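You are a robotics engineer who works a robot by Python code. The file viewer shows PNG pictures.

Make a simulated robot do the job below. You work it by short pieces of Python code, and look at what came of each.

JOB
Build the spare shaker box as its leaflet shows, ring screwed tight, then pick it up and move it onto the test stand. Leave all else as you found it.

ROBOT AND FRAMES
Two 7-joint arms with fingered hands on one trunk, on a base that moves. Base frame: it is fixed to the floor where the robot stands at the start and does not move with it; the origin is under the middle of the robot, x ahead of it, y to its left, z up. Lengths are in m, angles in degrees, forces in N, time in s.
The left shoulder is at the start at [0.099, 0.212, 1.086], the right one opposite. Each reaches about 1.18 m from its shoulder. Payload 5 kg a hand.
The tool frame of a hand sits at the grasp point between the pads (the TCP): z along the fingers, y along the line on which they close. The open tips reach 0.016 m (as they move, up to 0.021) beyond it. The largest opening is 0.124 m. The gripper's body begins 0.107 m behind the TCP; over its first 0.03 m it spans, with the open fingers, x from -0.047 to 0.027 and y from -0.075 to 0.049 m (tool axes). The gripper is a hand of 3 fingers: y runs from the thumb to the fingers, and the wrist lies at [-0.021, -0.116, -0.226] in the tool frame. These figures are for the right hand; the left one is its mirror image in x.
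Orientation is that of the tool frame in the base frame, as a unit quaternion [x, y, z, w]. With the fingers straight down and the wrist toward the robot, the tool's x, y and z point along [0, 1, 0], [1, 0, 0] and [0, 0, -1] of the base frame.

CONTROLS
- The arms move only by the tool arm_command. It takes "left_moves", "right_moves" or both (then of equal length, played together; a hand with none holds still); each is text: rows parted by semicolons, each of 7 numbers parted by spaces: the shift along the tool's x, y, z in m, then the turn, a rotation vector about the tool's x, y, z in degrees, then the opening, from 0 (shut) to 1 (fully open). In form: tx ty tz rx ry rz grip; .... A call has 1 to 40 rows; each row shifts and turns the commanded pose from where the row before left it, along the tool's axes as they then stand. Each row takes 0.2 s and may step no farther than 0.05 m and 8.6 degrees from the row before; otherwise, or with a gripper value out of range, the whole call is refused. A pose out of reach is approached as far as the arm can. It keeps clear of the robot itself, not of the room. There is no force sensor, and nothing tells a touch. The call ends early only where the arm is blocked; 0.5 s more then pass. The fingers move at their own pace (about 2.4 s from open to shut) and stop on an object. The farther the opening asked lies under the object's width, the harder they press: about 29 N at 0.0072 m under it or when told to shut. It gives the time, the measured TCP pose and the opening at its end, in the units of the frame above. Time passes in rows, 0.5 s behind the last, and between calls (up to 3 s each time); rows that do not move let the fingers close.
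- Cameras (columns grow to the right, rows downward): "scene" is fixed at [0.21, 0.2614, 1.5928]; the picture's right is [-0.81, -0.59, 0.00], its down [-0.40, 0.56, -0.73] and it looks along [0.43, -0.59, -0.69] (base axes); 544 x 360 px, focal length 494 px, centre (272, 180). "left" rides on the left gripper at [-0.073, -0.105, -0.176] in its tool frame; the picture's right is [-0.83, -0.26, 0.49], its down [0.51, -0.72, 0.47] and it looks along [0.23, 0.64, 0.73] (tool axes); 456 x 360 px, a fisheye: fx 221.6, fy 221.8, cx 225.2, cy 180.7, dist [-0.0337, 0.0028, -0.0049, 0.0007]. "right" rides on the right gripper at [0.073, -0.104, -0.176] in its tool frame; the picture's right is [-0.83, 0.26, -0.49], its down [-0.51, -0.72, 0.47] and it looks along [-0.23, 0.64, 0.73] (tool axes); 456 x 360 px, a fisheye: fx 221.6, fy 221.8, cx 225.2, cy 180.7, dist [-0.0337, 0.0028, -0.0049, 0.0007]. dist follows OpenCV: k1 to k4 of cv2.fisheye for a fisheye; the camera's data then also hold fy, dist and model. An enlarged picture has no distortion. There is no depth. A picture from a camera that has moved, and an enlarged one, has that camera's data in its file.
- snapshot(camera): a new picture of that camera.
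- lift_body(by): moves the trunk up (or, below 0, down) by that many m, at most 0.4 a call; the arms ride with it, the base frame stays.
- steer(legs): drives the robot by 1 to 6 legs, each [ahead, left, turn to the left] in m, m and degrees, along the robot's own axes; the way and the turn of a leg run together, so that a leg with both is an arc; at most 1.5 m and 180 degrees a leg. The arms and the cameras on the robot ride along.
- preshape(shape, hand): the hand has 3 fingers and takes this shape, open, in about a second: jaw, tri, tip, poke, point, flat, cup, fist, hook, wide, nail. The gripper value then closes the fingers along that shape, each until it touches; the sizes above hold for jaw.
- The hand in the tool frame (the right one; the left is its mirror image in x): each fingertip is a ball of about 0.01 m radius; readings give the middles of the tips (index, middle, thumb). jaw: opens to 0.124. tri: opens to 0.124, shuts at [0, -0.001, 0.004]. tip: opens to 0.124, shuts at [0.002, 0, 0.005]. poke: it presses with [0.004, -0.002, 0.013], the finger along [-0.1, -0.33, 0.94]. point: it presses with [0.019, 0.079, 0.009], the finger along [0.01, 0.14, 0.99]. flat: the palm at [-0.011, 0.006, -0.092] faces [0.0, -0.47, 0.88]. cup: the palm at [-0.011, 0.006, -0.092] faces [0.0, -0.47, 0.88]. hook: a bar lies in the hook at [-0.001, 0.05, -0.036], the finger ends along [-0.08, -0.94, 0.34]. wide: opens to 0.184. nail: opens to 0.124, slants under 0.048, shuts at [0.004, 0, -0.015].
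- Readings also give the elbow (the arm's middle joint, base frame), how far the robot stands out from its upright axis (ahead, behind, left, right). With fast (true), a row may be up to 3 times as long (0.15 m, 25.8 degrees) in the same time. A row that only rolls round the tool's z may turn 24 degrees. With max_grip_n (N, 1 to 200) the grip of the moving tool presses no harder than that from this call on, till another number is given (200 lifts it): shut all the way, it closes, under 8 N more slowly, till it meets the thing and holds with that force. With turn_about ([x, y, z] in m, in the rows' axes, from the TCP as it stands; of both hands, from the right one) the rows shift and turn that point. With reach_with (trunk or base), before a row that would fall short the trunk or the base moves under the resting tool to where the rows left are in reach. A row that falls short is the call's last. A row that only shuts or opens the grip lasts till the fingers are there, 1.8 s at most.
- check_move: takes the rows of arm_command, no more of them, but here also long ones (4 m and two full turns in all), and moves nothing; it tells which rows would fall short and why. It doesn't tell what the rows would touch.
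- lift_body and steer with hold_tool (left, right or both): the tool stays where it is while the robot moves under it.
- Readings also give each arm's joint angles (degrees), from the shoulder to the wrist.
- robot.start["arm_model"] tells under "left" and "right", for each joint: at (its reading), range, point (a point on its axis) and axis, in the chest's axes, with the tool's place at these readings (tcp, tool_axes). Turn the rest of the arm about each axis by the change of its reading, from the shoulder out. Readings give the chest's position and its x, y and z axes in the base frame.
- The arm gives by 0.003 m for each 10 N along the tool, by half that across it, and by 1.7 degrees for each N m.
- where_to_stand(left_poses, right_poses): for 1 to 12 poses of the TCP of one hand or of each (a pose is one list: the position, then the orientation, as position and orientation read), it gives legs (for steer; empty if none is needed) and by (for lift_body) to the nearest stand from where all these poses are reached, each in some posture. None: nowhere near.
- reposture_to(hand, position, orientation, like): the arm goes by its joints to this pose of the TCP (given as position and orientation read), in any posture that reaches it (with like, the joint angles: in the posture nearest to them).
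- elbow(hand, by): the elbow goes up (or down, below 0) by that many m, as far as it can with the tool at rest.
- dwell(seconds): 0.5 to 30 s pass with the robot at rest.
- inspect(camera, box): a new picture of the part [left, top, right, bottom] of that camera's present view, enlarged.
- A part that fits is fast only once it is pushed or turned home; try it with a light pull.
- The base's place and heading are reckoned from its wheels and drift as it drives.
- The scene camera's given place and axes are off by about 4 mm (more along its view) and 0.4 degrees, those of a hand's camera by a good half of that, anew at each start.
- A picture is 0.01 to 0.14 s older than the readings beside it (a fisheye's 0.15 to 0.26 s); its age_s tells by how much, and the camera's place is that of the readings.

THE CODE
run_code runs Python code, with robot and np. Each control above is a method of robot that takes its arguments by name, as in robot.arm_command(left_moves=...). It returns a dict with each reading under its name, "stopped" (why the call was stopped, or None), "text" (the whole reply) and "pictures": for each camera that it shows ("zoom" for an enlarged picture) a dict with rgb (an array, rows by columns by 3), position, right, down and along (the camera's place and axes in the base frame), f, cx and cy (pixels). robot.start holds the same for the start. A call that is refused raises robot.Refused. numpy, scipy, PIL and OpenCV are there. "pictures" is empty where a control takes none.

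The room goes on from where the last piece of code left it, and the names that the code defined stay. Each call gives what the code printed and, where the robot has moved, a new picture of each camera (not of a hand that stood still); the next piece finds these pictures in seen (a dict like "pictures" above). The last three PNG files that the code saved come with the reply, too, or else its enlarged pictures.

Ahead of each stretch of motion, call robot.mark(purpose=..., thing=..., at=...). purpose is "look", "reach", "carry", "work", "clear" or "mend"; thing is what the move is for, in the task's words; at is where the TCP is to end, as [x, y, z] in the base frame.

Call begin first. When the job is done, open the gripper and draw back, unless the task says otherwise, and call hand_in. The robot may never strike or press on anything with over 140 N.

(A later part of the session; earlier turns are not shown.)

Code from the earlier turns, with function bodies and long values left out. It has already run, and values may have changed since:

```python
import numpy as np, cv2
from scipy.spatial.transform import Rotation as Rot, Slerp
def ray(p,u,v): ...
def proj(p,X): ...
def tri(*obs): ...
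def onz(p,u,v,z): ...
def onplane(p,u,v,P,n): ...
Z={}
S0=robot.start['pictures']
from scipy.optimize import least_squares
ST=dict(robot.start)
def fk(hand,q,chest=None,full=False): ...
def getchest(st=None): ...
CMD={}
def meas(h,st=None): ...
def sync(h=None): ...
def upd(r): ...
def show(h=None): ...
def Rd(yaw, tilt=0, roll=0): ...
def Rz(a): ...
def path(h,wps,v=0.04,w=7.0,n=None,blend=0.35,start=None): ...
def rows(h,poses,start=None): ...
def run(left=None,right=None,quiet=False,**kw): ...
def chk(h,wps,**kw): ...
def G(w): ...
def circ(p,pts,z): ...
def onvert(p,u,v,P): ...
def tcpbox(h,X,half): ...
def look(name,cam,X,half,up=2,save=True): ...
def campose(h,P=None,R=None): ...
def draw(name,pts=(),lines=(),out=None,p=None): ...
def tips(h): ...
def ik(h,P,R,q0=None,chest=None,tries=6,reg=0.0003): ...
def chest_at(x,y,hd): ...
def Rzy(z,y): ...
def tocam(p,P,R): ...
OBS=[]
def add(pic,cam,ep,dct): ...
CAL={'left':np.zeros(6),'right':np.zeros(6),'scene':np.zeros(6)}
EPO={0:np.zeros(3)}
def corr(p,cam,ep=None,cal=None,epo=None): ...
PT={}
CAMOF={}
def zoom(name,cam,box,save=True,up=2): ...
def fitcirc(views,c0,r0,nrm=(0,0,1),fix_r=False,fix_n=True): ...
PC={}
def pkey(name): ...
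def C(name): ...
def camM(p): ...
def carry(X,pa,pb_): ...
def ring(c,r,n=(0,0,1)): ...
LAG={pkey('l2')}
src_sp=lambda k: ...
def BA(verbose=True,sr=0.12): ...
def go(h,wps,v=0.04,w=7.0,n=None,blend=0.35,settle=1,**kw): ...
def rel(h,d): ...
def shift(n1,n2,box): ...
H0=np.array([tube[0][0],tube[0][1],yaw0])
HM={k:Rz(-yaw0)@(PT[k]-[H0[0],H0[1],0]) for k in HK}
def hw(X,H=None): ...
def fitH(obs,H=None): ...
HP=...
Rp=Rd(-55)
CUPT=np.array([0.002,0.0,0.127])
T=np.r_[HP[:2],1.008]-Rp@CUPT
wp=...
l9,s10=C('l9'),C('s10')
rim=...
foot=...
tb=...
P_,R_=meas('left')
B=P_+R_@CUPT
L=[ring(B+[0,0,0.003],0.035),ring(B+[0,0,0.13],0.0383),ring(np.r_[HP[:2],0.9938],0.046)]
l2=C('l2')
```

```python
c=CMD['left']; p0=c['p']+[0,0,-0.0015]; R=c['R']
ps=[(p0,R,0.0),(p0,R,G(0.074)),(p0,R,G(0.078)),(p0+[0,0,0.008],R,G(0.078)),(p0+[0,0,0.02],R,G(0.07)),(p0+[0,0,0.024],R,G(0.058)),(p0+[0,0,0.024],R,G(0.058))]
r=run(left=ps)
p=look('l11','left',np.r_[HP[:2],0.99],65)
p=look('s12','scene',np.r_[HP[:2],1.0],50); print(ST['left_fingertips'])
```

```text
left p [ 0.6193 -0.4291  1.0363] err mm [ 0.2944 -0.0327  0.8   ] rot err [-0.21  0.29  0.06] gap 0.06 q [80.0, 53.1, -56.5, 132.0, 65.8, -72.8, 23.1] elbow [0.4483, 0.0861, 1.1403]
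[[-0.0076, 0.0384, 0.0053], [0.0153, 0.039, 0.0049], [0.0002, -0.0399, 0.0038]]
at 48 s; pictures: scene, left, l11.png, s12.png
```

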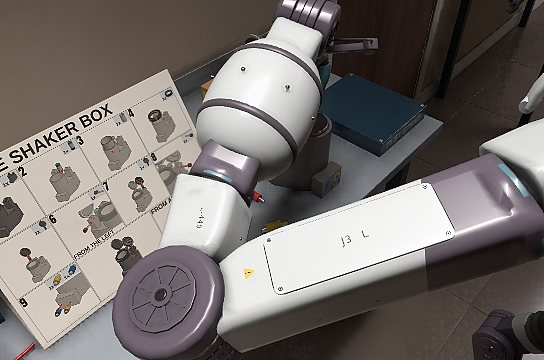

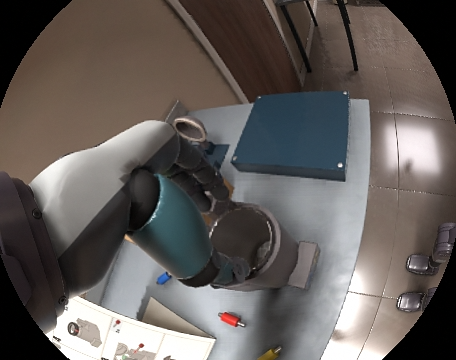

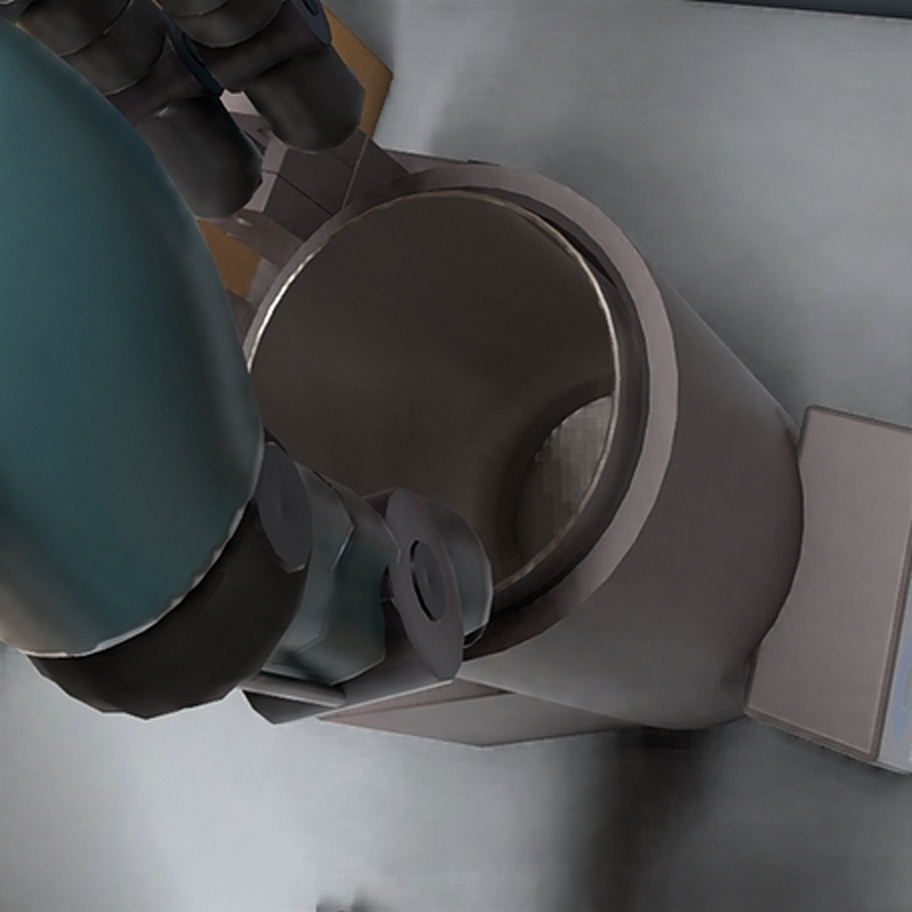

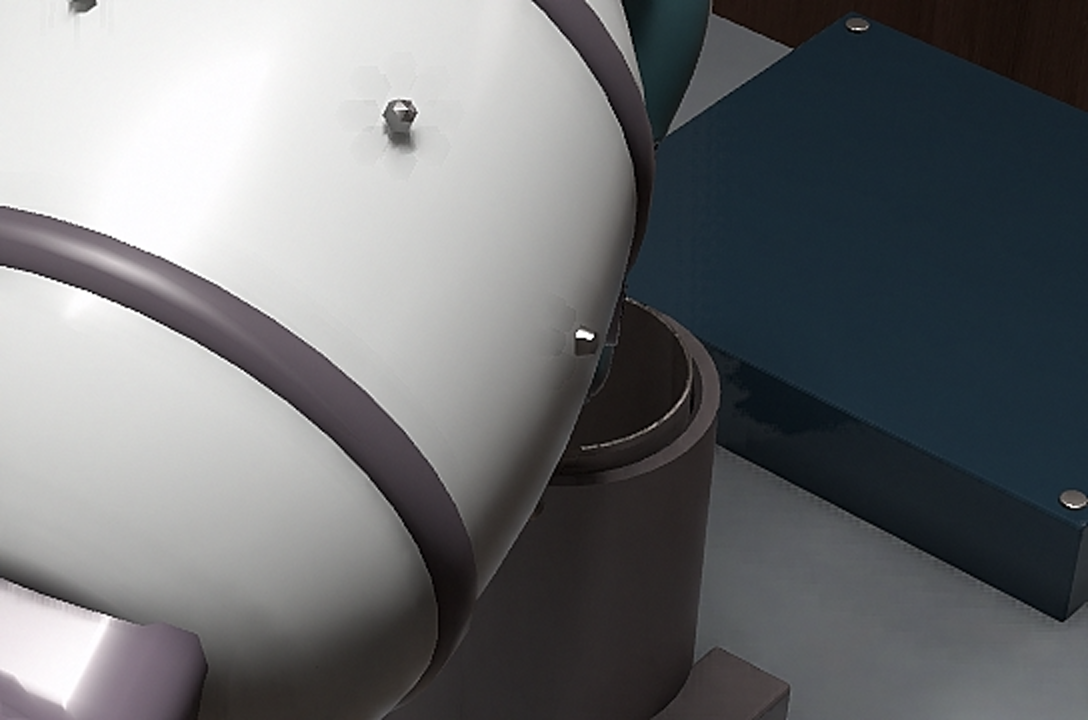

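```python
l11,s12=C('l11'),C('s12')
rim=fitcirc([(l11,[(619,360),(600,285),(540,222),(440,191),(350,222),(265,320),(605,460),(560,540),(505,590)]),(s12,[(692,372),(665,322),(660,425),(585,449),(630,298)])],[0.62,-0.427,1.0],0.0378); print(rim)
robot.mark(purpose='work',thing='steel cup: press it home in the tube',at=[0.619,-0.428,1.014])
r=go('left',[(rel('left',[0,0.0005,-0.016]),None,G(0.053)),(rel('left',[0,0.0005,-0.0275]),None,None)],v=0.006,settle=1)
p=look('s13','scene',np.r_[HP[:2],1.0],50); print(ST['left_fingertips'])
p=look('l12','left',np.r_[HP[:2],0.99],65)
```

```text
(array([ 0.6193, -0.4233,  1.0029]), np.float64(0.03787733164450649), array([-0.,  0.,  1.]), array([-0.1,  1.8, -2.9,  0.9,  0. , -0.6, -1.6, -1.4,  1. ,  0.9, -0.3,  2.3,  0.9,  2.1]))
left p [ 0.6201 -0.4289  1.0162] err mm [ 1.0944 -0.3327  8.2   ] rot err [0.3  0.57 0.02] gap 0.0534 q [78.7, 53.3, -58.3, 131.5, 63.9, -71.4, 22.8] elbow [0.4453, 0.0876, 1.1286]
[[-0.0086, 0.0362, 0.0051], [0.0164, 0.0367, 0.0048], [-0.0001, -0.0356, 0.0029]]
at 50 s; pictures: scene, left, s13.png, l12.png
```

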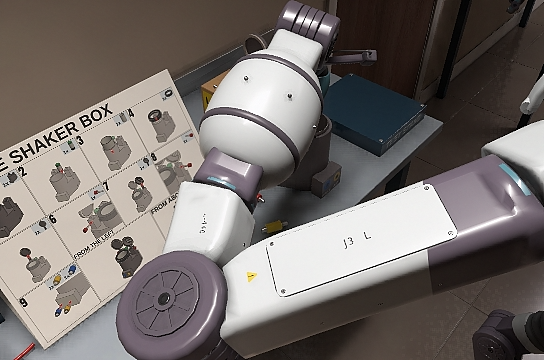

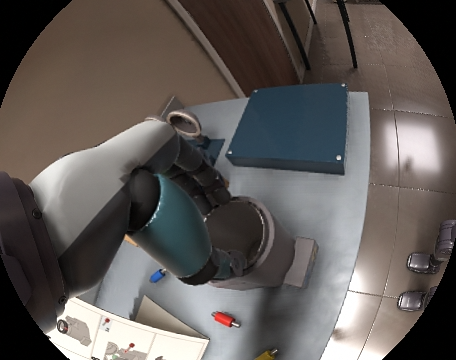

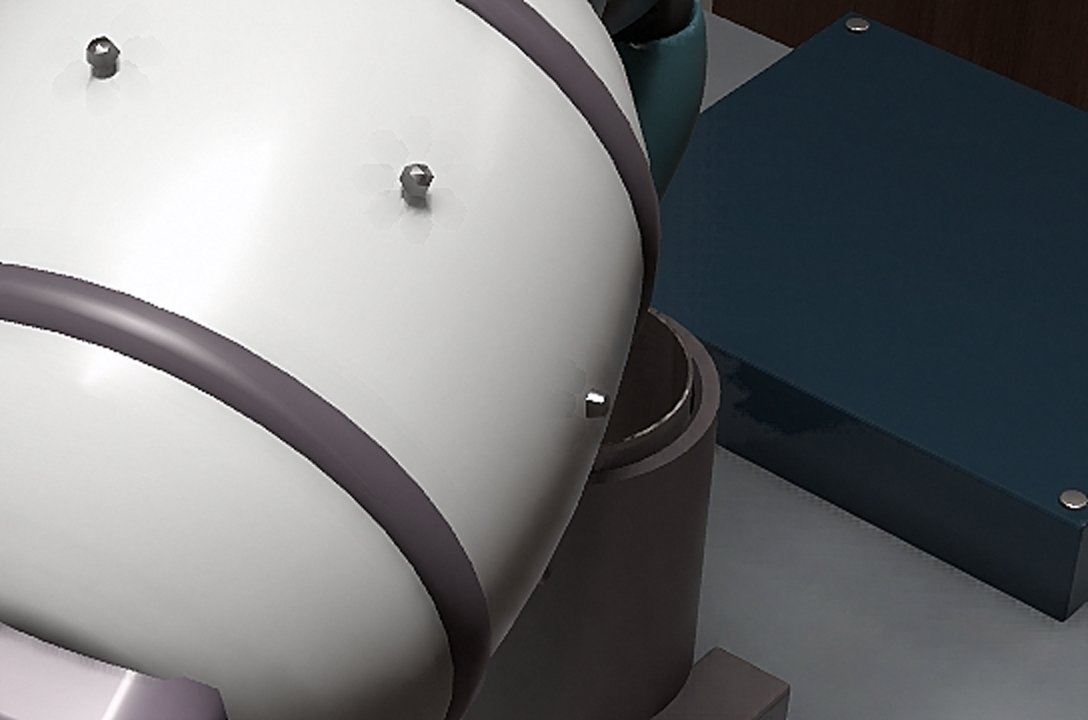

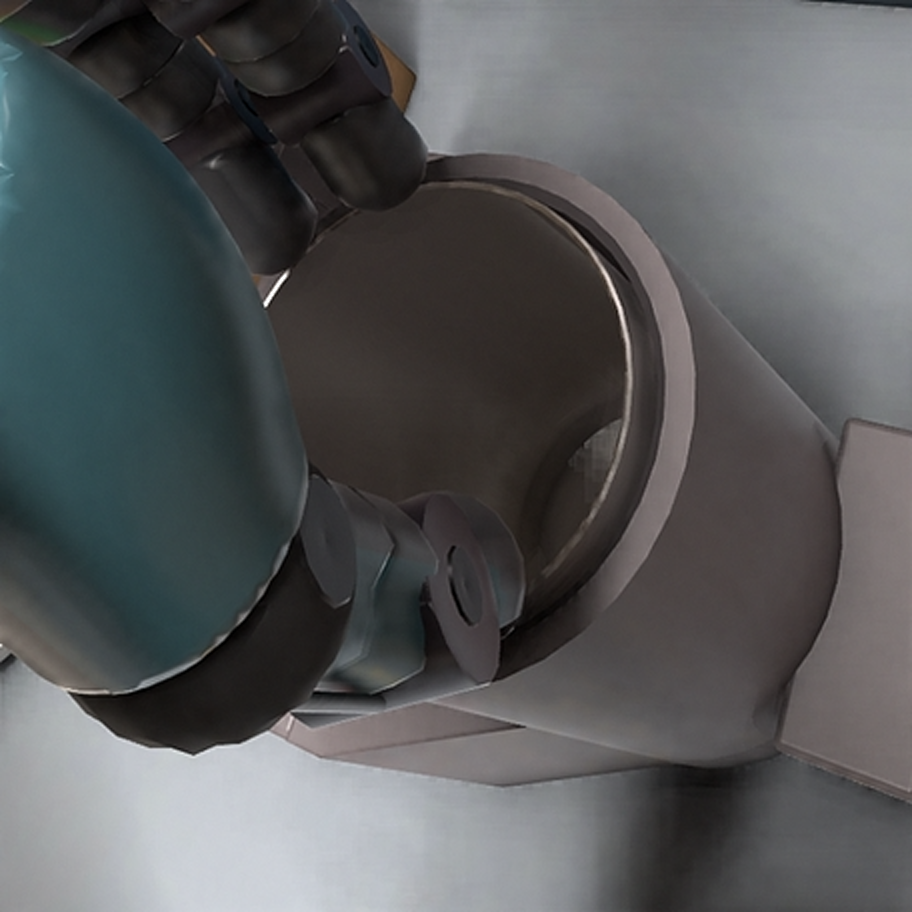

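```python
sc=corr(S0['scene'],'scene'); lc0=corr(S0['left'],'left',0); rc0=corr(S0['right'],'right',0)
RG=tri((sc,205.5,266.5),(lc0,325,299),(rc0,77,73))[0]; print(RG)
def Rh(R): return Rz(HP[2])@R
RA=Rh(Rzy([np.cos(np.radians(25)),0,-np.sin(np.radians(25))],[0,1,0]))
HOLD=hw([-0.060,0,0.879]); PRE=HOLD-RA[:,2]*0.075
sync('right'); CMD['right']['g']=1.0
wr=[([0.40,-0.62,0.98],Slerp([0,1],Rot.from_matrix([CMD['right']['R'],RA]))([0.7]).as_matrix()[0],0.85),(PRE,RA,G(0.095))]
Rr=Rd(-68)
wl=[(rel('left',[0,0,0.06]),None,0.55),([0.615,-0.2,1.04],Rd(-64),0.9),([RG[0]-0.003,RG[1],0.95],Rr,1.0)]
chk('right',wr+[(HOLD,RA,None)]); chk('left',wl+[([RG[0],RG[1],0.868],Rr,1.0)])
print(ik('right',HOLD,RA,ST['right_joint angles'],tries=3))
```

```text
[ 0.626  -0.106   0.8717]
right hand would fall short: row 2, 3, 4, 5, 6, 7, 8, 9, 10, 11, 12 (row 2: joint 4 at its end (1 is at the shoulder); short by 0.012 m and 2.0 degrees; another posture of the arm reaches the last pose; with reach_with the robot looks for a place from which the rows are in reach)
right fingertips at the last pose, as now bent (base frame): [[0.568, -0.351, 0.868], [0.579, -0.351, 0.89], [0.556, -0.493, 0.877]]
every row is in reach
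left fingertips at the last pose, as now bent (base frame): [[0.632, -0.143, 0.863], [0.655, -0.135, 0.863], [0.613, -0.073, 0.865]]
(array([ 28.4039,  28.7768, -55.1299, 134.4348, -10.1633, -48.5835, -41.9008]), np.float64(2.599922652527223e-05), np.float64(0.012946747742280468), array([ 0.1333, -0.8772,  0.8597]))
at 50 s; pictures: scene
```

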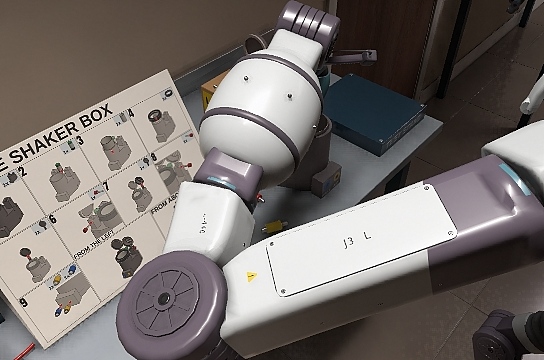

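```python
def RAp(p_): return Rh(Rzy([np.cos(np.radians(p_)),0,-np.sin(np.radians(p_))],[0,1,0]))
RA=RAp(20); HOLD=hw([-0.060,0,0.880]); PRE=hw([-0.105,0,0.893])
def sl(A,B,t): return Slerp([0,1],Rot.from_matrix([A,B]))([t]).as_matrix()[0]
R0=CMD['right']['R']
wr=[([0.41,-0.93,0.93],sl(R0,RAp(10),0.5),0.9),([0.46,-0.66,0.915],RAp(10),0.85),([0.485,-0.47,0.905],RAp(14),0.8),(PRE,RA,G(0.095))]
WR={'right':np.array([-0.021,-0.116,-0.226]),'left':np.array([0.021,-0.116,-0.226])}
sh=fk('right',ST['right_joint angles'],full=True)[2][1]; print(sh)
for P,R,g in path('right',wr)[::2]:
    W=P+R@WR['right']; print(P.round(3),W.round(3),np.linalg.norm(W-sh).round(3))
chk('right',wr+[(HOLD,RA,None)])
```

```text
[ 0.0904 -0.667   1.2888]
[ 0.353 -1.022  1.055] [ 0.23  -1.028  1.278] 0.387
[ 0.366 -1.001  1.026] [ 0.22  -0.997  1.235] 0.359
[ 0.38  -0.978  0.995] [ 0.21  -0.971  1.184] 0.343
[ 0.395 -0.954  0.964] [ 0.203 -0.949  1.132] 0.342
[ 0.408 -0.918  0.941] [ 0.199 -0.922  1.086] 0.343
[ 0.421 -0.868  0.928] [ 0.198 -0.887  1.05 ] 0.342
[ 0.433 -0.806  0.923] [ 0.201 -0.845  1.023] 0.339
[ 0.445 -0.742  0.92 ] [ 0.211 -0.804  0.999] 0.342
[ 0.456 -0.677  0.916] [ 0.226 -0.765  0.98 ] 0.351
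[ 0.467 -0.605  0.912] [ 0.24  -0.7    0.976] 0.348
[ 0.477 -0.527  0.908] [ 0.252 -0.623  0.979] 0.353
[ 0.495 -0.453  0.901] [ 0.273 -0.549  0.983] 0.375
[ 0.516 -0.417  0.893] [ 0.301 -0.513  0.99 ] 0.397
right hand would fall short: row 4, 5, 6, 7, 8, 9, 10, 11, 12, 13, 14, 15, 16 (row 4: joint 4 at its end (1 is at the shoulder); short by 0.011 m and 3.0 degrees; another posture of the arm reaches the last pose; with reach_with the robot looks for a place from which the rows are in reach)
right fingertips at the last pose, as now bent (base frame): [[0.568, -0.351, 0.869], [0.578, -0.351, 0.892], [0.556, -0.493, 0.879]]
at 50 s; pictures: scene
```

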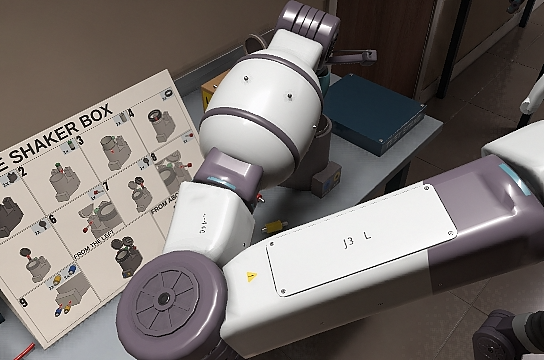

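```python
robot.mark(purpose='clear',thing='steel cup, seated in the tube',at=[0.62,-0.428,1.08])
r=upd(robot.lift_body(by=0.07)); sync(); show(); print(ST['chest position'],ST['trunk travel left (down, up)'])
sh=fk('right',ST['right_joint angles'],full=True)[2][1]; print(sh)
R0=CMD['right']['R']
wr=[([0.44,-0.88,0.99],sl(R0,RAp(20),0.45),0.9),([0.475,-0.62,0.94],RAp(22),0.85),([0.495,-0.46,0.91],RAp(20),0.8),(PRE,RA,G(0.095))]
for P,R,g in path('right',wr)[::2]:
    W=P+R@WR['right']; print(P.round(3),W.round(3),np.linalg.norm(W-sh).round(3))
chk('right',wr+[(HOLD,RA,None)])
```

```text
left p [ 0.6193 -0.4276  1.0781] err mm [0. 0. 0.] rot err [0. 0. 0.] gap 0.0538 q [59.9, 48.3, -50.3, 125.7, 62.4, -74.4, 15.9] elbow [0.4018, 0.0676, 1.1612]
right p [ 0.3515 -1.0284  1.1312] err mm [0. 0. 0.] rot err [0. 0. 0.] gap 0.1237 q [-16.1, 46.2, 56.9, 135.5, 68.1, -93.9, 6.3] elbow [-0.114, -1.0105, 1.0813]
[0.0547, -0.4503, 1.3687] [-0.548, 0.016]
[ 0.0511 -0.6629  1.365 ]
[ 0.357 -1.019  1.122] [ 0.236 -1.026  1.346] 0.407
[ 0.38  -0.981  1.086] [ 0.237 -0.982  1.298] 0.376
[ 0.404 -0.94   1.047] [ 0.24  -0.941  1.242] 0.358
[ 0.427 -0.897  1.012] [ 0.243 -0.903  1.189] 0.355
[ 0.443 -0.846  0.987] [ 0.244 -0.864  1.146] 0.355
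[ 0.452 -0.788  0.972] [ 0.243 -0.823  1.114] 0.354
[ 0.46  -0.728  0.961] [ 0.246 -0.783  1.087] 0.36
[ 0.469 -0.668  0.949] [ 0.253 -0.746  1.062] 0.374
[ 0.477 -0.603  0.937] [ 0.265 -0.7    1.04 ] 0.391
[ 0.486 -0.529  0.923] [ 0.273 -0.625  1.023] 0.409
[ 0.499 -0.453  0.907] [ 0.284 -0.55   1.004] 0.444
[ 0.516 -0.417  0.893] [ 0.301 -0.513  0.99 ] 0.475
every row is in reach
right fingertips at the last pose, as now bent (base frame): [[0.57, -0.35, 0.872], [0.579, -0.35, 0.895], [0.558, -0.493, 0.881]]
at 51 s; pictures: scene, right, left
```

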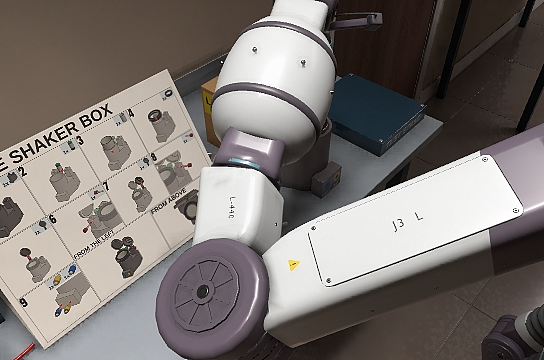

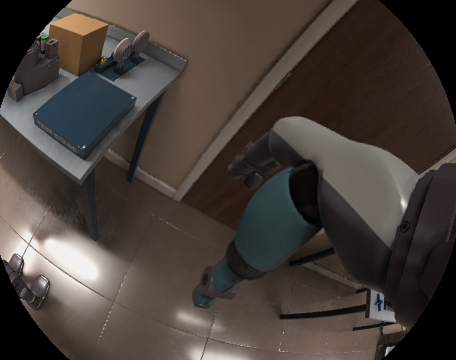

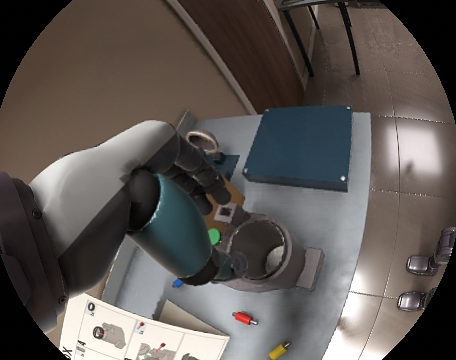

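```python
import re,json
def cmdoff(h):
    out=[]
    for d in (0,0.00033,0.00067):
        t=CMD[h]['R'].T@np.array([d,d,d])
        r=robot.check_move(**{h+'_moves':'%.6f %.6f %.6f 0 0 0 %.3f'%(*t,CMD[h]['g'])})
        tp=np.array(json.loads(re.search(r'\[\[.*\]\]',r['text']).group(0)))
        out.append(tp-d-np.array([CMD[h]['p']+CMD[h]['R']@np.array(x) for x in ST[h+'_fingertips']]))
    return np.mean(out,0)
for h in ('left','right'): print(h,cmdoff(h)*1000)
print(r.keys())
```

```text
left [[ 0.3173 -1.1369  0.9365]
 [ 0.5564 -1.4089  0.7465]
 [ 1.1209 -0.5321  0.8249]]
right [[-0.9796  0.9022  1.0036]
 [-0.5531 -0.0835  0.5991]
 [-0.8798 -0.0356  0.6929]]
dict_keys(['stopped', 'text', 'time_s', 'left_position', 'left_orientation', 'left_finger_gap', 'left_shape', 'left_fingertips', 'left_joint angles', 'left_elbow', 'right_position', 'right_orientation', 'right_finger_gap', 'right_shape', 'right_fingertips', 'right_joint angles', 'right_elbow', 'trunk travel left (down, up)', 'robot x, y, heading', 'stands out', 'chest position', 'chest axes', 'pictures'])
at 51 s; pictures: scene
```

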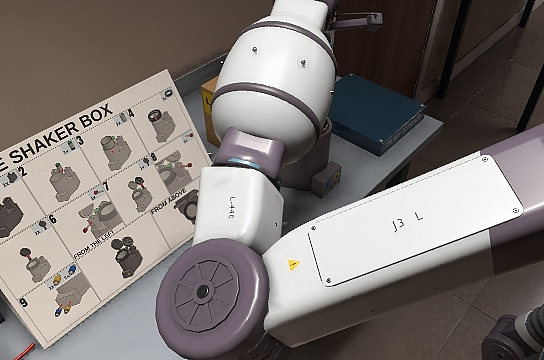

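```python
def resync(h,rot=False):
    if rot: CMD[h]['R']=meas(h)[1]
    o=cmdoff(h).mean(0); CMD[h]['p']=CMD[h]['p']+o; return (o*1000).round(1)
def both(wl,wr,v=0.04,w=7.0,settle=2,**kw):
    n=max(len(path('left',wl,v,w)),len(path('right',wr,v,w)))
    L=path('left',wl,v,w,n);R=path('right',wr,v,w,n)
    return run(left=L+[L[-1]]*settle,right=R+[R[-1]]*settle,**kw)
wl=[([0.615,-0.2,1.07],Rd(-64),0.9),([RG[0]-0.003,RG[1],0.95],Rr,1.0)]
robot.mark(purpose='reach',thing='ring (left hand); front block of the housing, to steady it (right hand)',at=[0.626,-0.106,0.868])
r=both(wl,wr)
print(resync('left'),resync('right'))
p=look('l13','left',RG,70)
p=look('r2','right',hw([-0.06,0,0.89]),70)
p=zoom('s14','scene',[235,95,375,215])
```

```text
left p [ 0.6231 -0.107   0.9516] err mm [ 0.1383 -0.9503  1.6   ] rot err [ 0.16 -0.2   0.37] gap 0.1208 q [36.1, 79.5, -42.3, 109.3, 101.9, -49.4, -47.0] elbow [0.2168, 0.2139, 1.2763]
right p [ 0.5184 -0.4175  0.8931] err mm [ 2.3086 -0.7637  0.1   ] rot err [ 0.17 -0.44 -0.17] gap 0.0944 q [-7.6, 11.9, -34.2, 126.9, 6.4, -31.1, -84.9] elbow [-0.0768, -0.729, 0.9066]
[ 0.5 -0.5  1.4] [1.9 0.5 2. ]
at 56 s; pictures: scene, right, left, l13.png, r2.png, s14.png
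```

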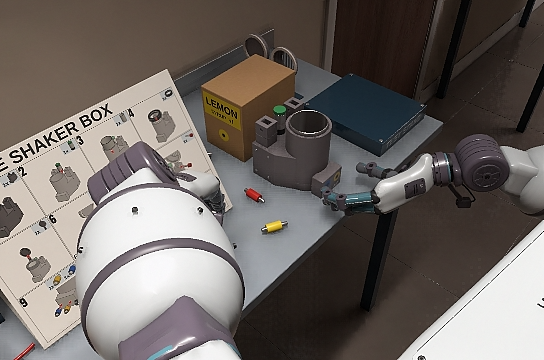

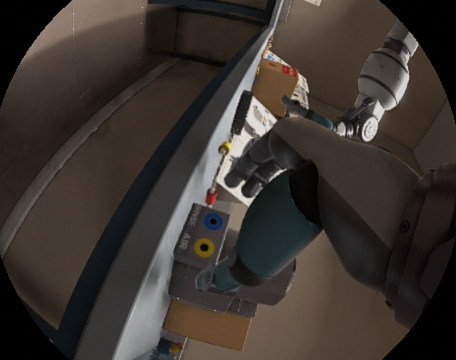

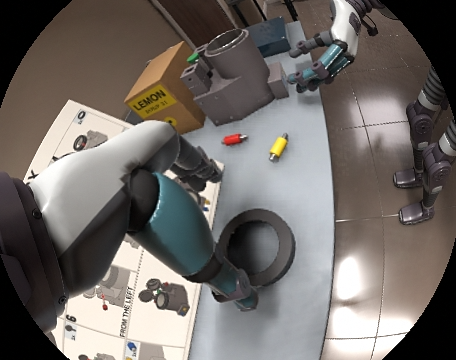

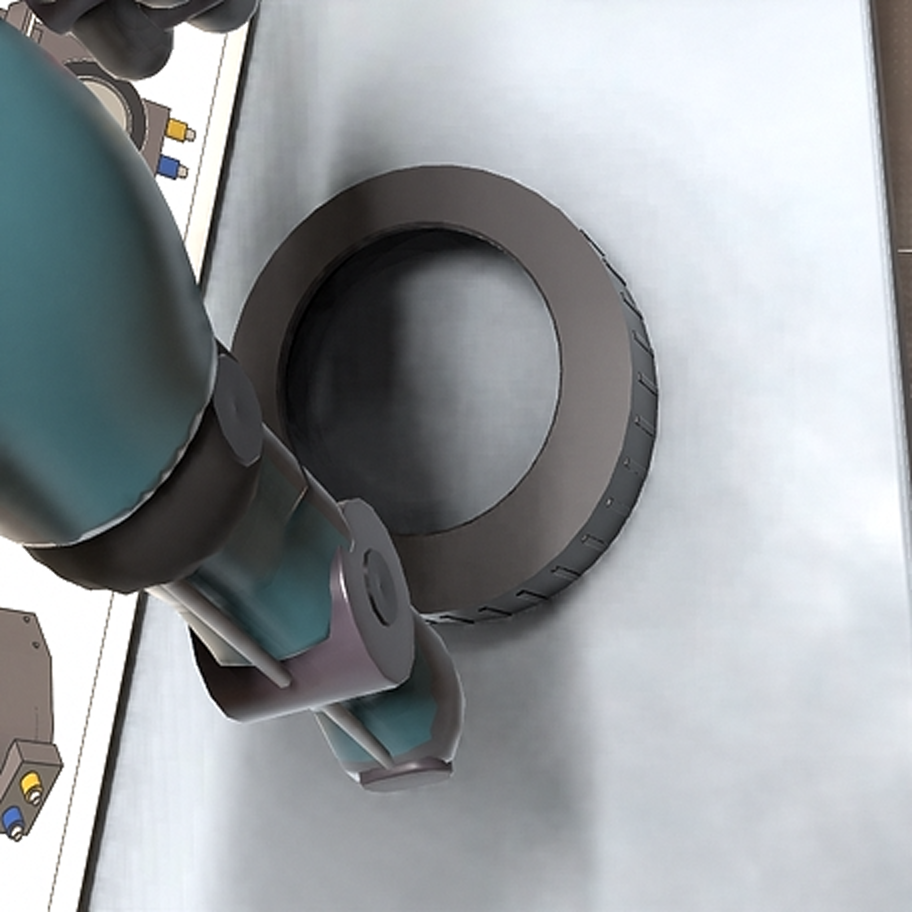

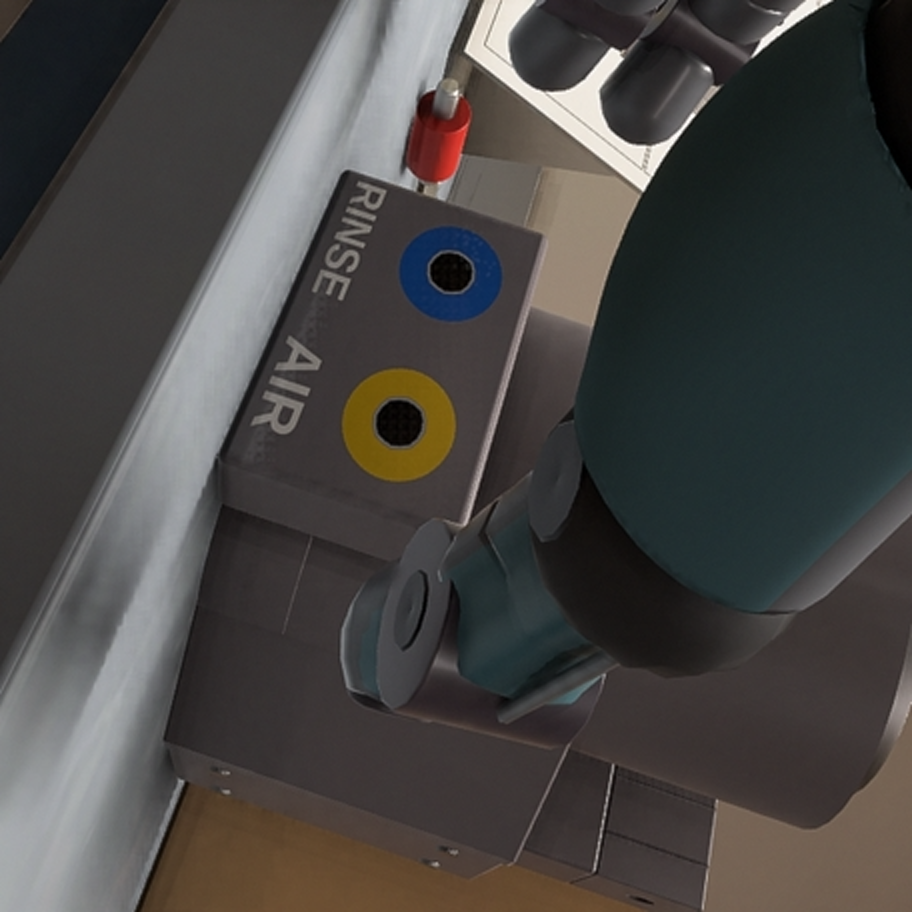

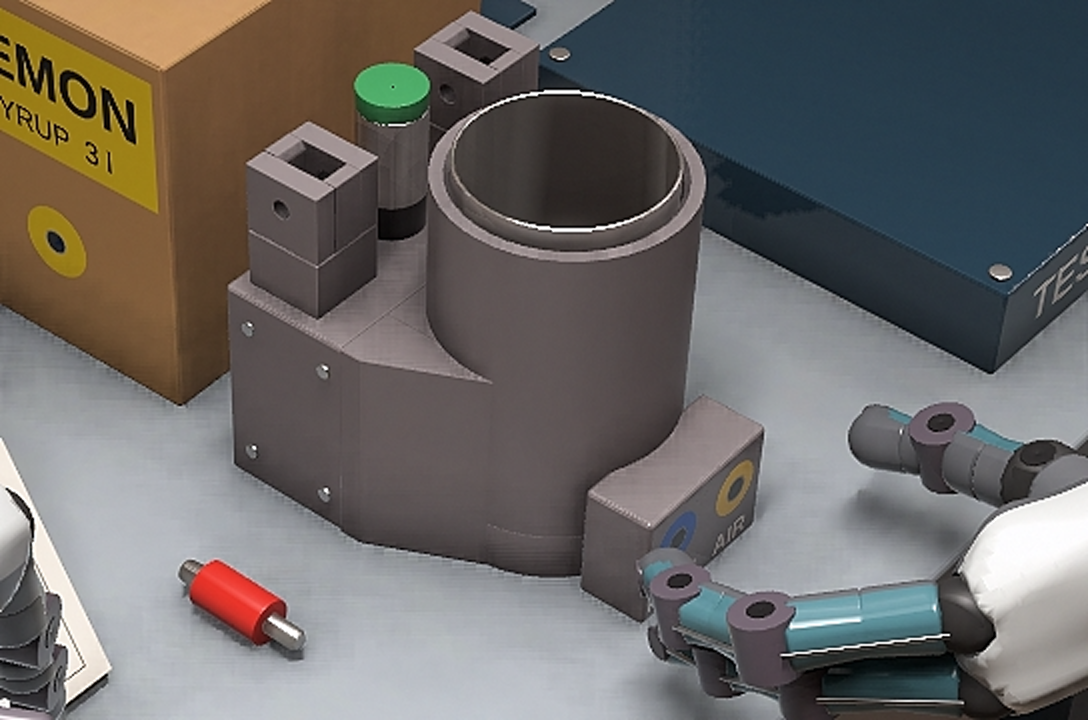

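```python
s14,r2,l13=C('s14'),C('r2'),C('l13')
HP,e_=fitH([(s14,{'L++':(246,161),'L+-':(309,120),'L--':(378,156),'L-+':(316,198),'R++':(415,48),'R+-':(472,11),'R--':(539,44),'R-+':(481,82),'holeL':(281,208),'holeRi':(447,92),'yel':(734,488),'blk top+':(647,527),'blk top-':(764,431),'sc1':(248,328),'sc2':(322,371),'sc3':(251,451),'sc4':(324,493)})]); print(HP,e_)
print('r2',fitH([(r2,{'blue':(451,272),'yel':(399,423),'holeR':(641,899)})]))
print(proj(r2,hw(HM['blue'])),proj(r2,hw(HM['yel'])),proj(r2,hw(HM['holeR'])))
print('cup rim',circ(s14,[(452,160),(565,90),(683,162),(567,231),(480,207),(655,207)],1.001)[:2])
top=[(445,165),(300,222),(237,335),(560,212),(615,290),(632,380),(600,490),(520,580),(430,613)]
inn=[(278,385),(320,270),(430,222),(520,260),(562,360),(525,470),(415,535)]
bot=[(658,390),(640,490),(580,575),(480,622)]
for z in (0.868,0.872,0.876): print(z,circ(l13,top,z)[:2],circ(l13,inn,z)[:2])
print('bottom',circ(l13,bot,0.853)[:2])
print(fitcirc([(l13,top),(sc,[(176,266),(235,266),(205,243),(206,290)])],[0.626,-0.106,0.872],0.054))
```

```text
[ 0.6214 -0.4269 -5.3809] [ 0.5  1.1 -1.4  1.2 -1.6  0.9 -0.5  1.1  0.7  0.8 -0.5  0.5  0.4  0.   3.   0.4  0.4  0.1  1.9  0.7 -1.3  0.9  1.4 -1.  -1.2 -3.4 -1.1 -0.8 -0.3 -0.7 -0.
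 -1.8 -0.4  0.4]
r2 (array([ 0.6171, -0.4234, -5.1172]), array([1.7, 1.5, 2.2, 0.1, 1.3, 0. ]))
[445.748  294.8507] [394.1068 444.9544] [635.4629 915.5443]
cup rim (array([ 0.6211, -0.426 ]), np.float64(0.038562810695969084))
0.868 (array([ 0.6302, -0.1069]), np.float64(0.052594949497638946)) (array([ 0.6304, -0.1071]), np.float64(0.037188109663029864))
0.872 (array([ 0.6284, -0.1059]), np.float64(0.05177867703769598)) (array([ 0.6286, -0.106 ]), np.float64(0.0366109510186044))
0.876 (array([ 0.6267, -0.1048]), np.float64(0.05096240457775207)) (array([ 0.6268, -0.105 ]), np.float64(0.03603379237419083))
bottom (array([ 0.6283, -0.1057]), np.float64(0.05287714030090425))
(array([ 0.6295, -0.1065,  0.8697]), np.float64(0.05228655681572271), array([ 0., -0.,  1.]), array([ 0.1,  1.3, -2. , -0.7,  0.5,  1.6, -2.5, -0.9,  2.2, -0.5,  1.3,  0.1, -0.1]))
at 56 s; pictures: none, as the robot has not moved
```

```python
p=zoom('l14','left',[175,20,295,140])
p=zoom('r3','right',[150,260,250,360])
```

```text
at 56 s; pictures: l14.png, r3.png
```

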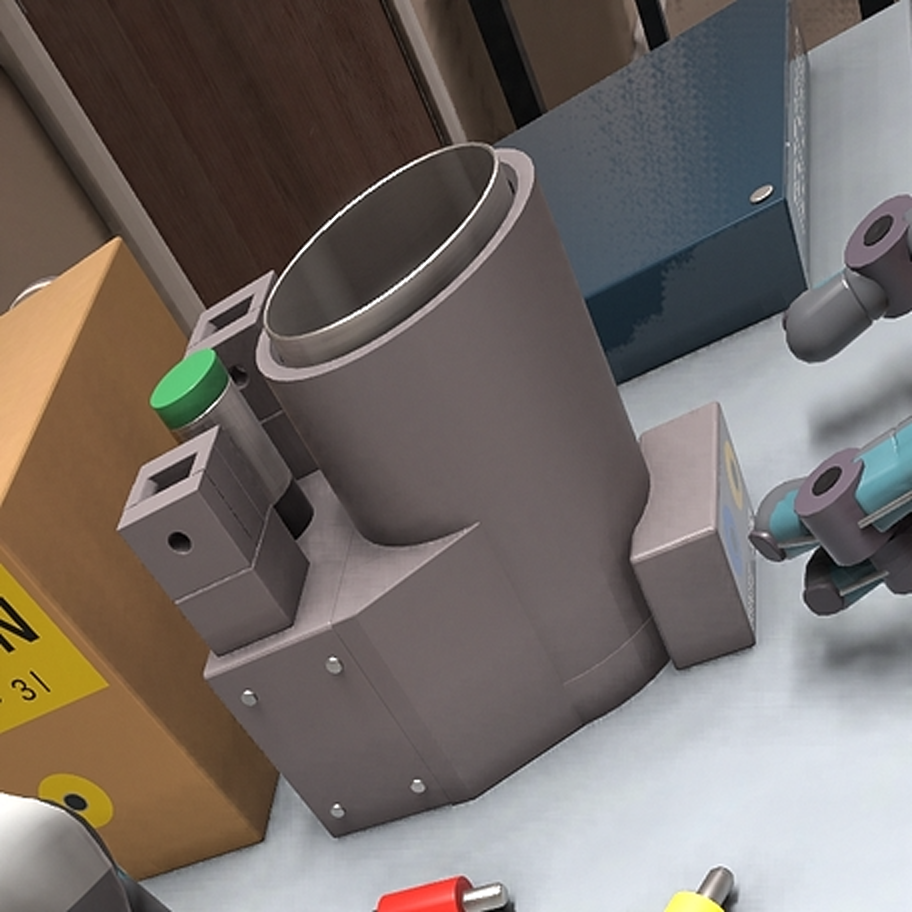

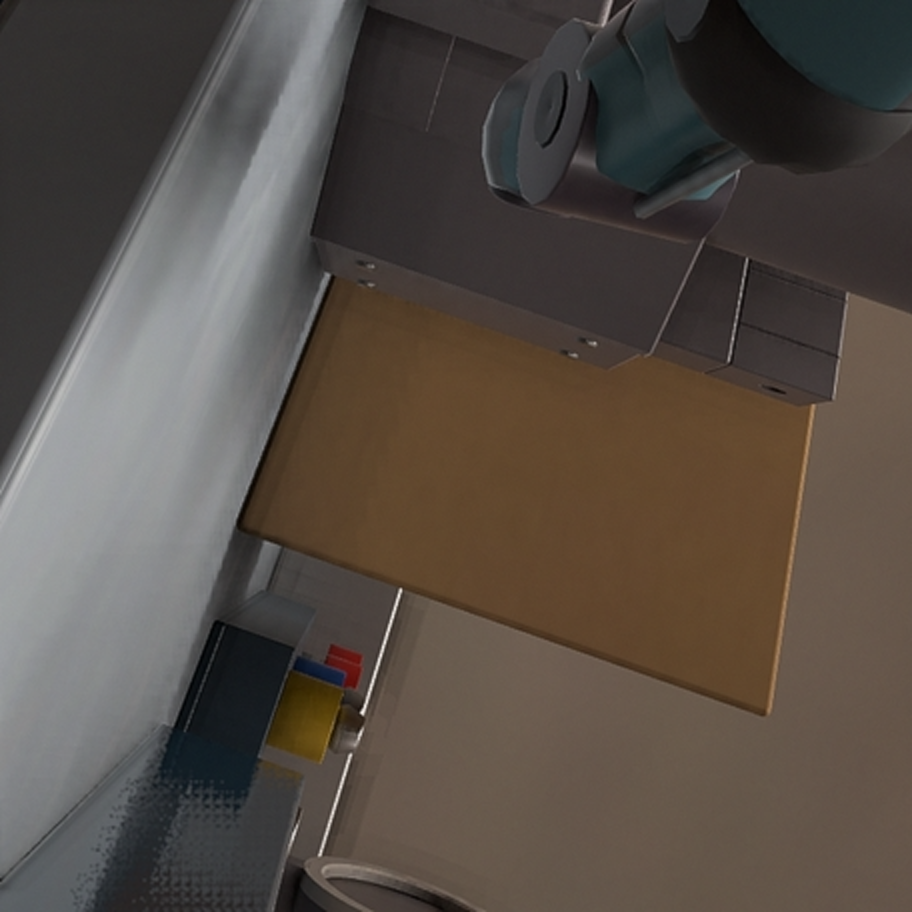

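```python
HE={}  # picture -> housing epoch
for o in OBS: HE[o[0]]=0
def addh(pic,he,d):
    cam,ep=CAMOF[pic]; HE[pic]=he; add(pic,cam,ep,d)
addh('s14',1,{'L++':(246,161),'L+-':(309,120),'L--':(378,156),'L-+':(316,198),'R++':(415,48),'R+-':(472,11),'R--':(539,44),'R-+':(481,82),'holeL':(281,208),'holeRi':(447,92),'yel':(734,488),'blk top+':(647,527),'blk top-':(764,431),'sc1':(248,328),'sc2':(322,371),'sc3':(251,451),'sc4':(324,493),'scr1':(560,54),'scr2':(1001,272),'boxL':(163,68),'boxbotL':(181,405),'lemon':(56,241),'leafBR':(109,676),'standFL':(992,373),'Lbot':(319,317)})
addh('l14',1,{'L++':(118,528),'L+-':(142,467),'L--':(219,424),'L-+':(197,490),'R--':(275,270),'R+-':(204,314),'holeL':(180,541),'holeRi':(239,376),'blk top+':(716,528),'blk top-':(720,403),'blk bot':(754,644),'sc1':(249,697),'sc2':(334,664),'sc3':(337,811),'sc4':(418,786),'scr2':(762,194),'boxR':(119,238),'boxbotL':(261,840),'lemon':(76,802),'backbot':(333,836),'Lbot':(292,625)})
addh('r2',1,{'blue':(451,272),'yel':(399,423),'holeR':(641,899),'blk top+':(545,234),'blk bot':(343,171),'leafBR':(466,53)})
addh('r3',1,{'holeR':(773,389),'R--':(833,398),'R-+':(848,293),'boxR':(768,715),'boxR0':(239,528),'yeltip':(361,729)})
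add('a','scene',0,{'lemon':(97,283),'standFL':(1076,421)}); add('l1','left',1,{'scr2':(891,181),'standFL':(903,299)}); add('c','right',0,{'leafBR':(85,763)})
HPS={0:H0.copy(),1:HP.copy()}; HM0={k:v.copy() for k,v in HM.items()}
TIGHT=[k for k in HM if k[0] in 'LR' and k[1] in '+-']+['holeL','holeR','holeRi','holeLi','blue','yel']
def BA(verbose=True,sr=0.12):
    cnt={}
    for o in OBS: cnt.setdefault(o[3],set()).add(pkey(o[0]))
    names=sorted(k for k in cnt if k not in HM and len(cnt[k])>1); hn=sorted(k for k in cnt if k in HM)
    ob=[o for o in OBS if o[3] in names or o[3] in hn]
    pics=sorted({o[:3] for o in ob}); eps=sorted(EPO); poses=sorted({pkey(p[0]) for p in pics if p[1]!='scene'}); hes=sorted(HPS)
    X0=[PT[n_] if n_ in PT else tri(*[(C(o[0]),o[4],o[5]) for o in ob if o[3]==n_])[0] for n_ in names]
    x0=np.r_[CAL['left'],CAL['right'],CAL['scene'],np.concatenate([EPO[e_] for e_ in eps]),np.concatenate([PC.get(k,np.zeros(6)) for k in poses]),
       np.ravel([HM[k]-HM0[k] for k in hn])*1000,np.concatenate([HPS[k]*[1000,1000,1] for k in hes]),0,np.ravel(X0)*1000]
    n1=18+3*len(eps); n2=n1+6*len(poses); n3=n2+3*len(hn); n4=n3+3*len(hes)
    al=names+hn; base=np.array([HM0[k] for k in hn])
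    idx={pc:(np.array([al.index(o[3]) for o in ob if o[:3]==pc]),np.array([o[4:] for o in ob if o[:3]==pc],float)) for pc in pics}
    sg=np.r_[[2]*3,[.2]*3,[2]*3,[.2]*3,[4,4,6],[.4]*3,[6,6,.5]*len(eps),np.concatenate([[src_sp(k)]*3+[sr*(4 if k in LAG else 1)]*3 for k in poses]),np.concatenate([[0.25 if k in TIGHT else 3]*3 for k in hn])]
    def f_(x,det=False):
        cal={'left':x[:6],'right':x[6:12],'scene':x[12:18]}; epo={e_:x[18+3*i:21+3*i] for i,e_ in enumerate(eps)}; X=x[n4+1:].reshape(-1,3)/1000
        M=base+x[n2:n3].reshape(-1,3)/1000+[0,0,x[n4]/1000]; XH={}
        for i,k in enumerate(hes):
            hx=x[n3+3*i:n3+3*i+3]; XH[k]=np.vstack([X,M@Rz(hx[2]).T+[hx[0]/1000,hx[1]/1000,0]])
        out=[];D={}
        for pc in pics:
            c2=cal
            if pc[1]!='scene':
                j=poses.index(pkey(pc[0])); c2=dict(cal); c2[pc[1]]=cal[pc[1]]+x[n1+6*j:n1+6*j+6]
            q=corr(Z[pc[0]],pc[1],pc[2],c2,epo); e=np.atleast_2d(proj(q,XH[HE.get(pc[0],hes[-1])][idx[pc][0]]))-idx[pc][1]; D[pc]=e; out.append(e.ravel()/1.3)
        if det: return D
        return np.r_[np.concatenate(out),x[:n3]/sg]
    s_=least_squares(f_,x0,loss='soft_l1',f_scale=2,max_nfev=25); x=s_.x
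    CAL.update(left=x[:6],right=x[6:12],scene=x[12:18])
    for i,e_ in enumerate(eps): EPO[e_]=x[18+3*i:21+3*i]
    for k,v in zip(poses,x[n1:n2].reshape(-1,6)): PC[k]=v
    D=f_(x,True)
    for k in HM0: HM0[k]=HM0[k]+[0,0,x[n4]/1000]; HM[k]=HM0[k].copy()
    for k,v in zip(hn,x[n2:n3].reshape(-1,3)): HM[k]=HM0[k]+v/1000
    for i,k in enumerate(hes): HPS[k]=x[n3+3*i:n3+3*i+3]/[1000,1000,1]
    for n_,X in zip(names,x[n4+1:].reshape(-1,3)/1000): PT[n_]=X
    if verbose:
        print(CAL,EPO,HPS,'dz',x[n4])
        for pc,e in D.items():
            print(pc[0],'rms',np.sqrt((e**2).mean()).round(2),PC.get(pkey(pc[0]),np.zeros(0)).round(2),[(al[i],ee.round(0)) for i,ee in zip(idx[pc][0],e) if np.abs(ee).max()>4])
import time; t0=time.time(); BA(); print(time.time()-t0); HP=HPS[1].copy()
print({k:HM[k] for k in ('L++','holeL','blue','blk bot','blk top+')},PT['boxbotL'],PT['leafBR'],PT['standFL'],PT['boxR0'])
```

```text
{'left': array([ 1.6669,  0.6671,  1.1973,  0.089 , -0.1142,  0.1222]), 'right': array([ 0.1812,  1.3652,  0.108 ,  0.0854, -0.1414,  0.2415]), 'scene': array([ 1.2138,  0.2078,  4.7884, -0.0213, -0.3693,  0.0808])} {0: array([-0.4262,  1.2096, -0.2619])} {0: array([ 0.6186, -0.4266, -6.3223]), 1: array([ 0.6199, -0.426 , -5.3694])} dz -1.4758830572554646
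a rms 0.85 [] []
b rms 1.08 [ 0.09 -0.24 -0.31 -0.05 -0.1   0.08] []
c rms 1.36 [ 0.09 -0.24 -0.31 -0.05 -0.1   0.08] []
d rms 0.68 [ 0.09 -0.24 -0.31 -0.05 -0.1   0.08] []
e rms 0.67 [] []
l1 rms 0.97 [-0.52  1.05  0.08 -0.07 -0.02  0.05] []
l14 rms 0.78 [ 0.05  0.04 -0.23  0.09 -0.02  0.06] []
l2 rms 0.76 [ 1.34 -0.    0.2  -0.05 -0.05  0.01] []
l4 rms 0.38 [ 0.79 -0.91  0.38  0.02  0.   -0.08] []
r1 rms 0.87 [ 0.35 -0.13 -0.06  0.09  0.12 -0.01] []
r2 rms 1.61 [-0.41  0.67  0.4  -0.01 -0.07  0.01] []
r3 rms 7.88 [-0.41  0.67  0.4  -0.01 -0.07  0.01] [('R-+', array([  1., -26.])), ('boxR0', array([ 6., -0.]))]
s14 rms 1.03 [] [('leafBR', array([ 1., -4.]))]
s2 rms 0.97 [] []
s3 rms 0.84 [] []
9.653167486190796
{'L++': array([0.0898, 0.0597, 0.9871]), 'holeL': array([0.0741, 0.0599, 0.9756]), 'blue': array([-0.0681,  0.0171,  0.879 ]), 'blk bot': array([-0.0672,  0.033 ,  0.8497]), 'blk top+': array([-0.0672,  0.0332,  0.8961])} [ 0.7565 -0.3826  0.8514] [ 0.6896 -0.2584  0.8532] [ 0.5165 -0.5765  0.8508] [ 0.7415 -0.561   0.8525]
at 56 s; pictures: none, as the robot has not moved
```

```python
OBS[:]=[o for o in OBS if not(o[0]=='r3' and o[3]=='R-+')]
BA(False); HP=HPS[1].copy(); TZ=0.851
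l13=C('l13'); cr=circ(l13,top,TZ+0.018); print(HP,cr[:2],circ(l13,bot,TZ)[:2])
RGc=np.r_[cr[0],TZ+0.018]
TL=RGc+[0,0,-0.003]-Rr@[0.002,0,0]
RA=RAp(20); HOLD=hw([-0.060,0,0.878])
wl=[(TL+[0,0,0.035],Rr,1.0),(TL,Rr,1.0)]
wr=[(HOLD-RA[:,2]*0.015,RA,G(0.092)),(HOLD,RA,G(0.085))]
r=both(wl,wr,v=0.018)
p=look('l15','left',RGc,85); draw('l15',tips('left'),[ring(RGc,0.052)],'l15',C('l15'))
p=zoom('s15','scene',[265,125,385,225]); draw('s15',tips('right'),[],'s15',C('s15'))
```

```text
[ 0.6199 -0.4261 -5.335 ] (array([ 0.6282, -0.1062]), np.float64(0.052284886766567805)) (array([ 0.6275, -0.1058]), np.float64(0.05307595922556589))
left p [ 0.6266 -0.1062  0.8661] err mm [0.2264 0.7941 0.1   ] rot err [ 0.18 -0.32  0.37] gap 0.1208 q [32.3, 74.0, -44.3, 103.5, 99.1, -45.8, -51.6] elbow [0.2277, 0.1966, 1.2328]
right p [ 0.5603 -0.4205  0.8789] err mm [ 0.1545 -0.0042  0.9   ] rot err [ 0.17 -0.44 -0.13] gap 0.0854 q [-2.3, 12.1, -34.0, 121.8, 8.7, -30.1, -83.8] elbow [-0.0321, -0.7355, 0.9004]
at 58 s; pictures: scene, right, left, l15.png, s15.png
```

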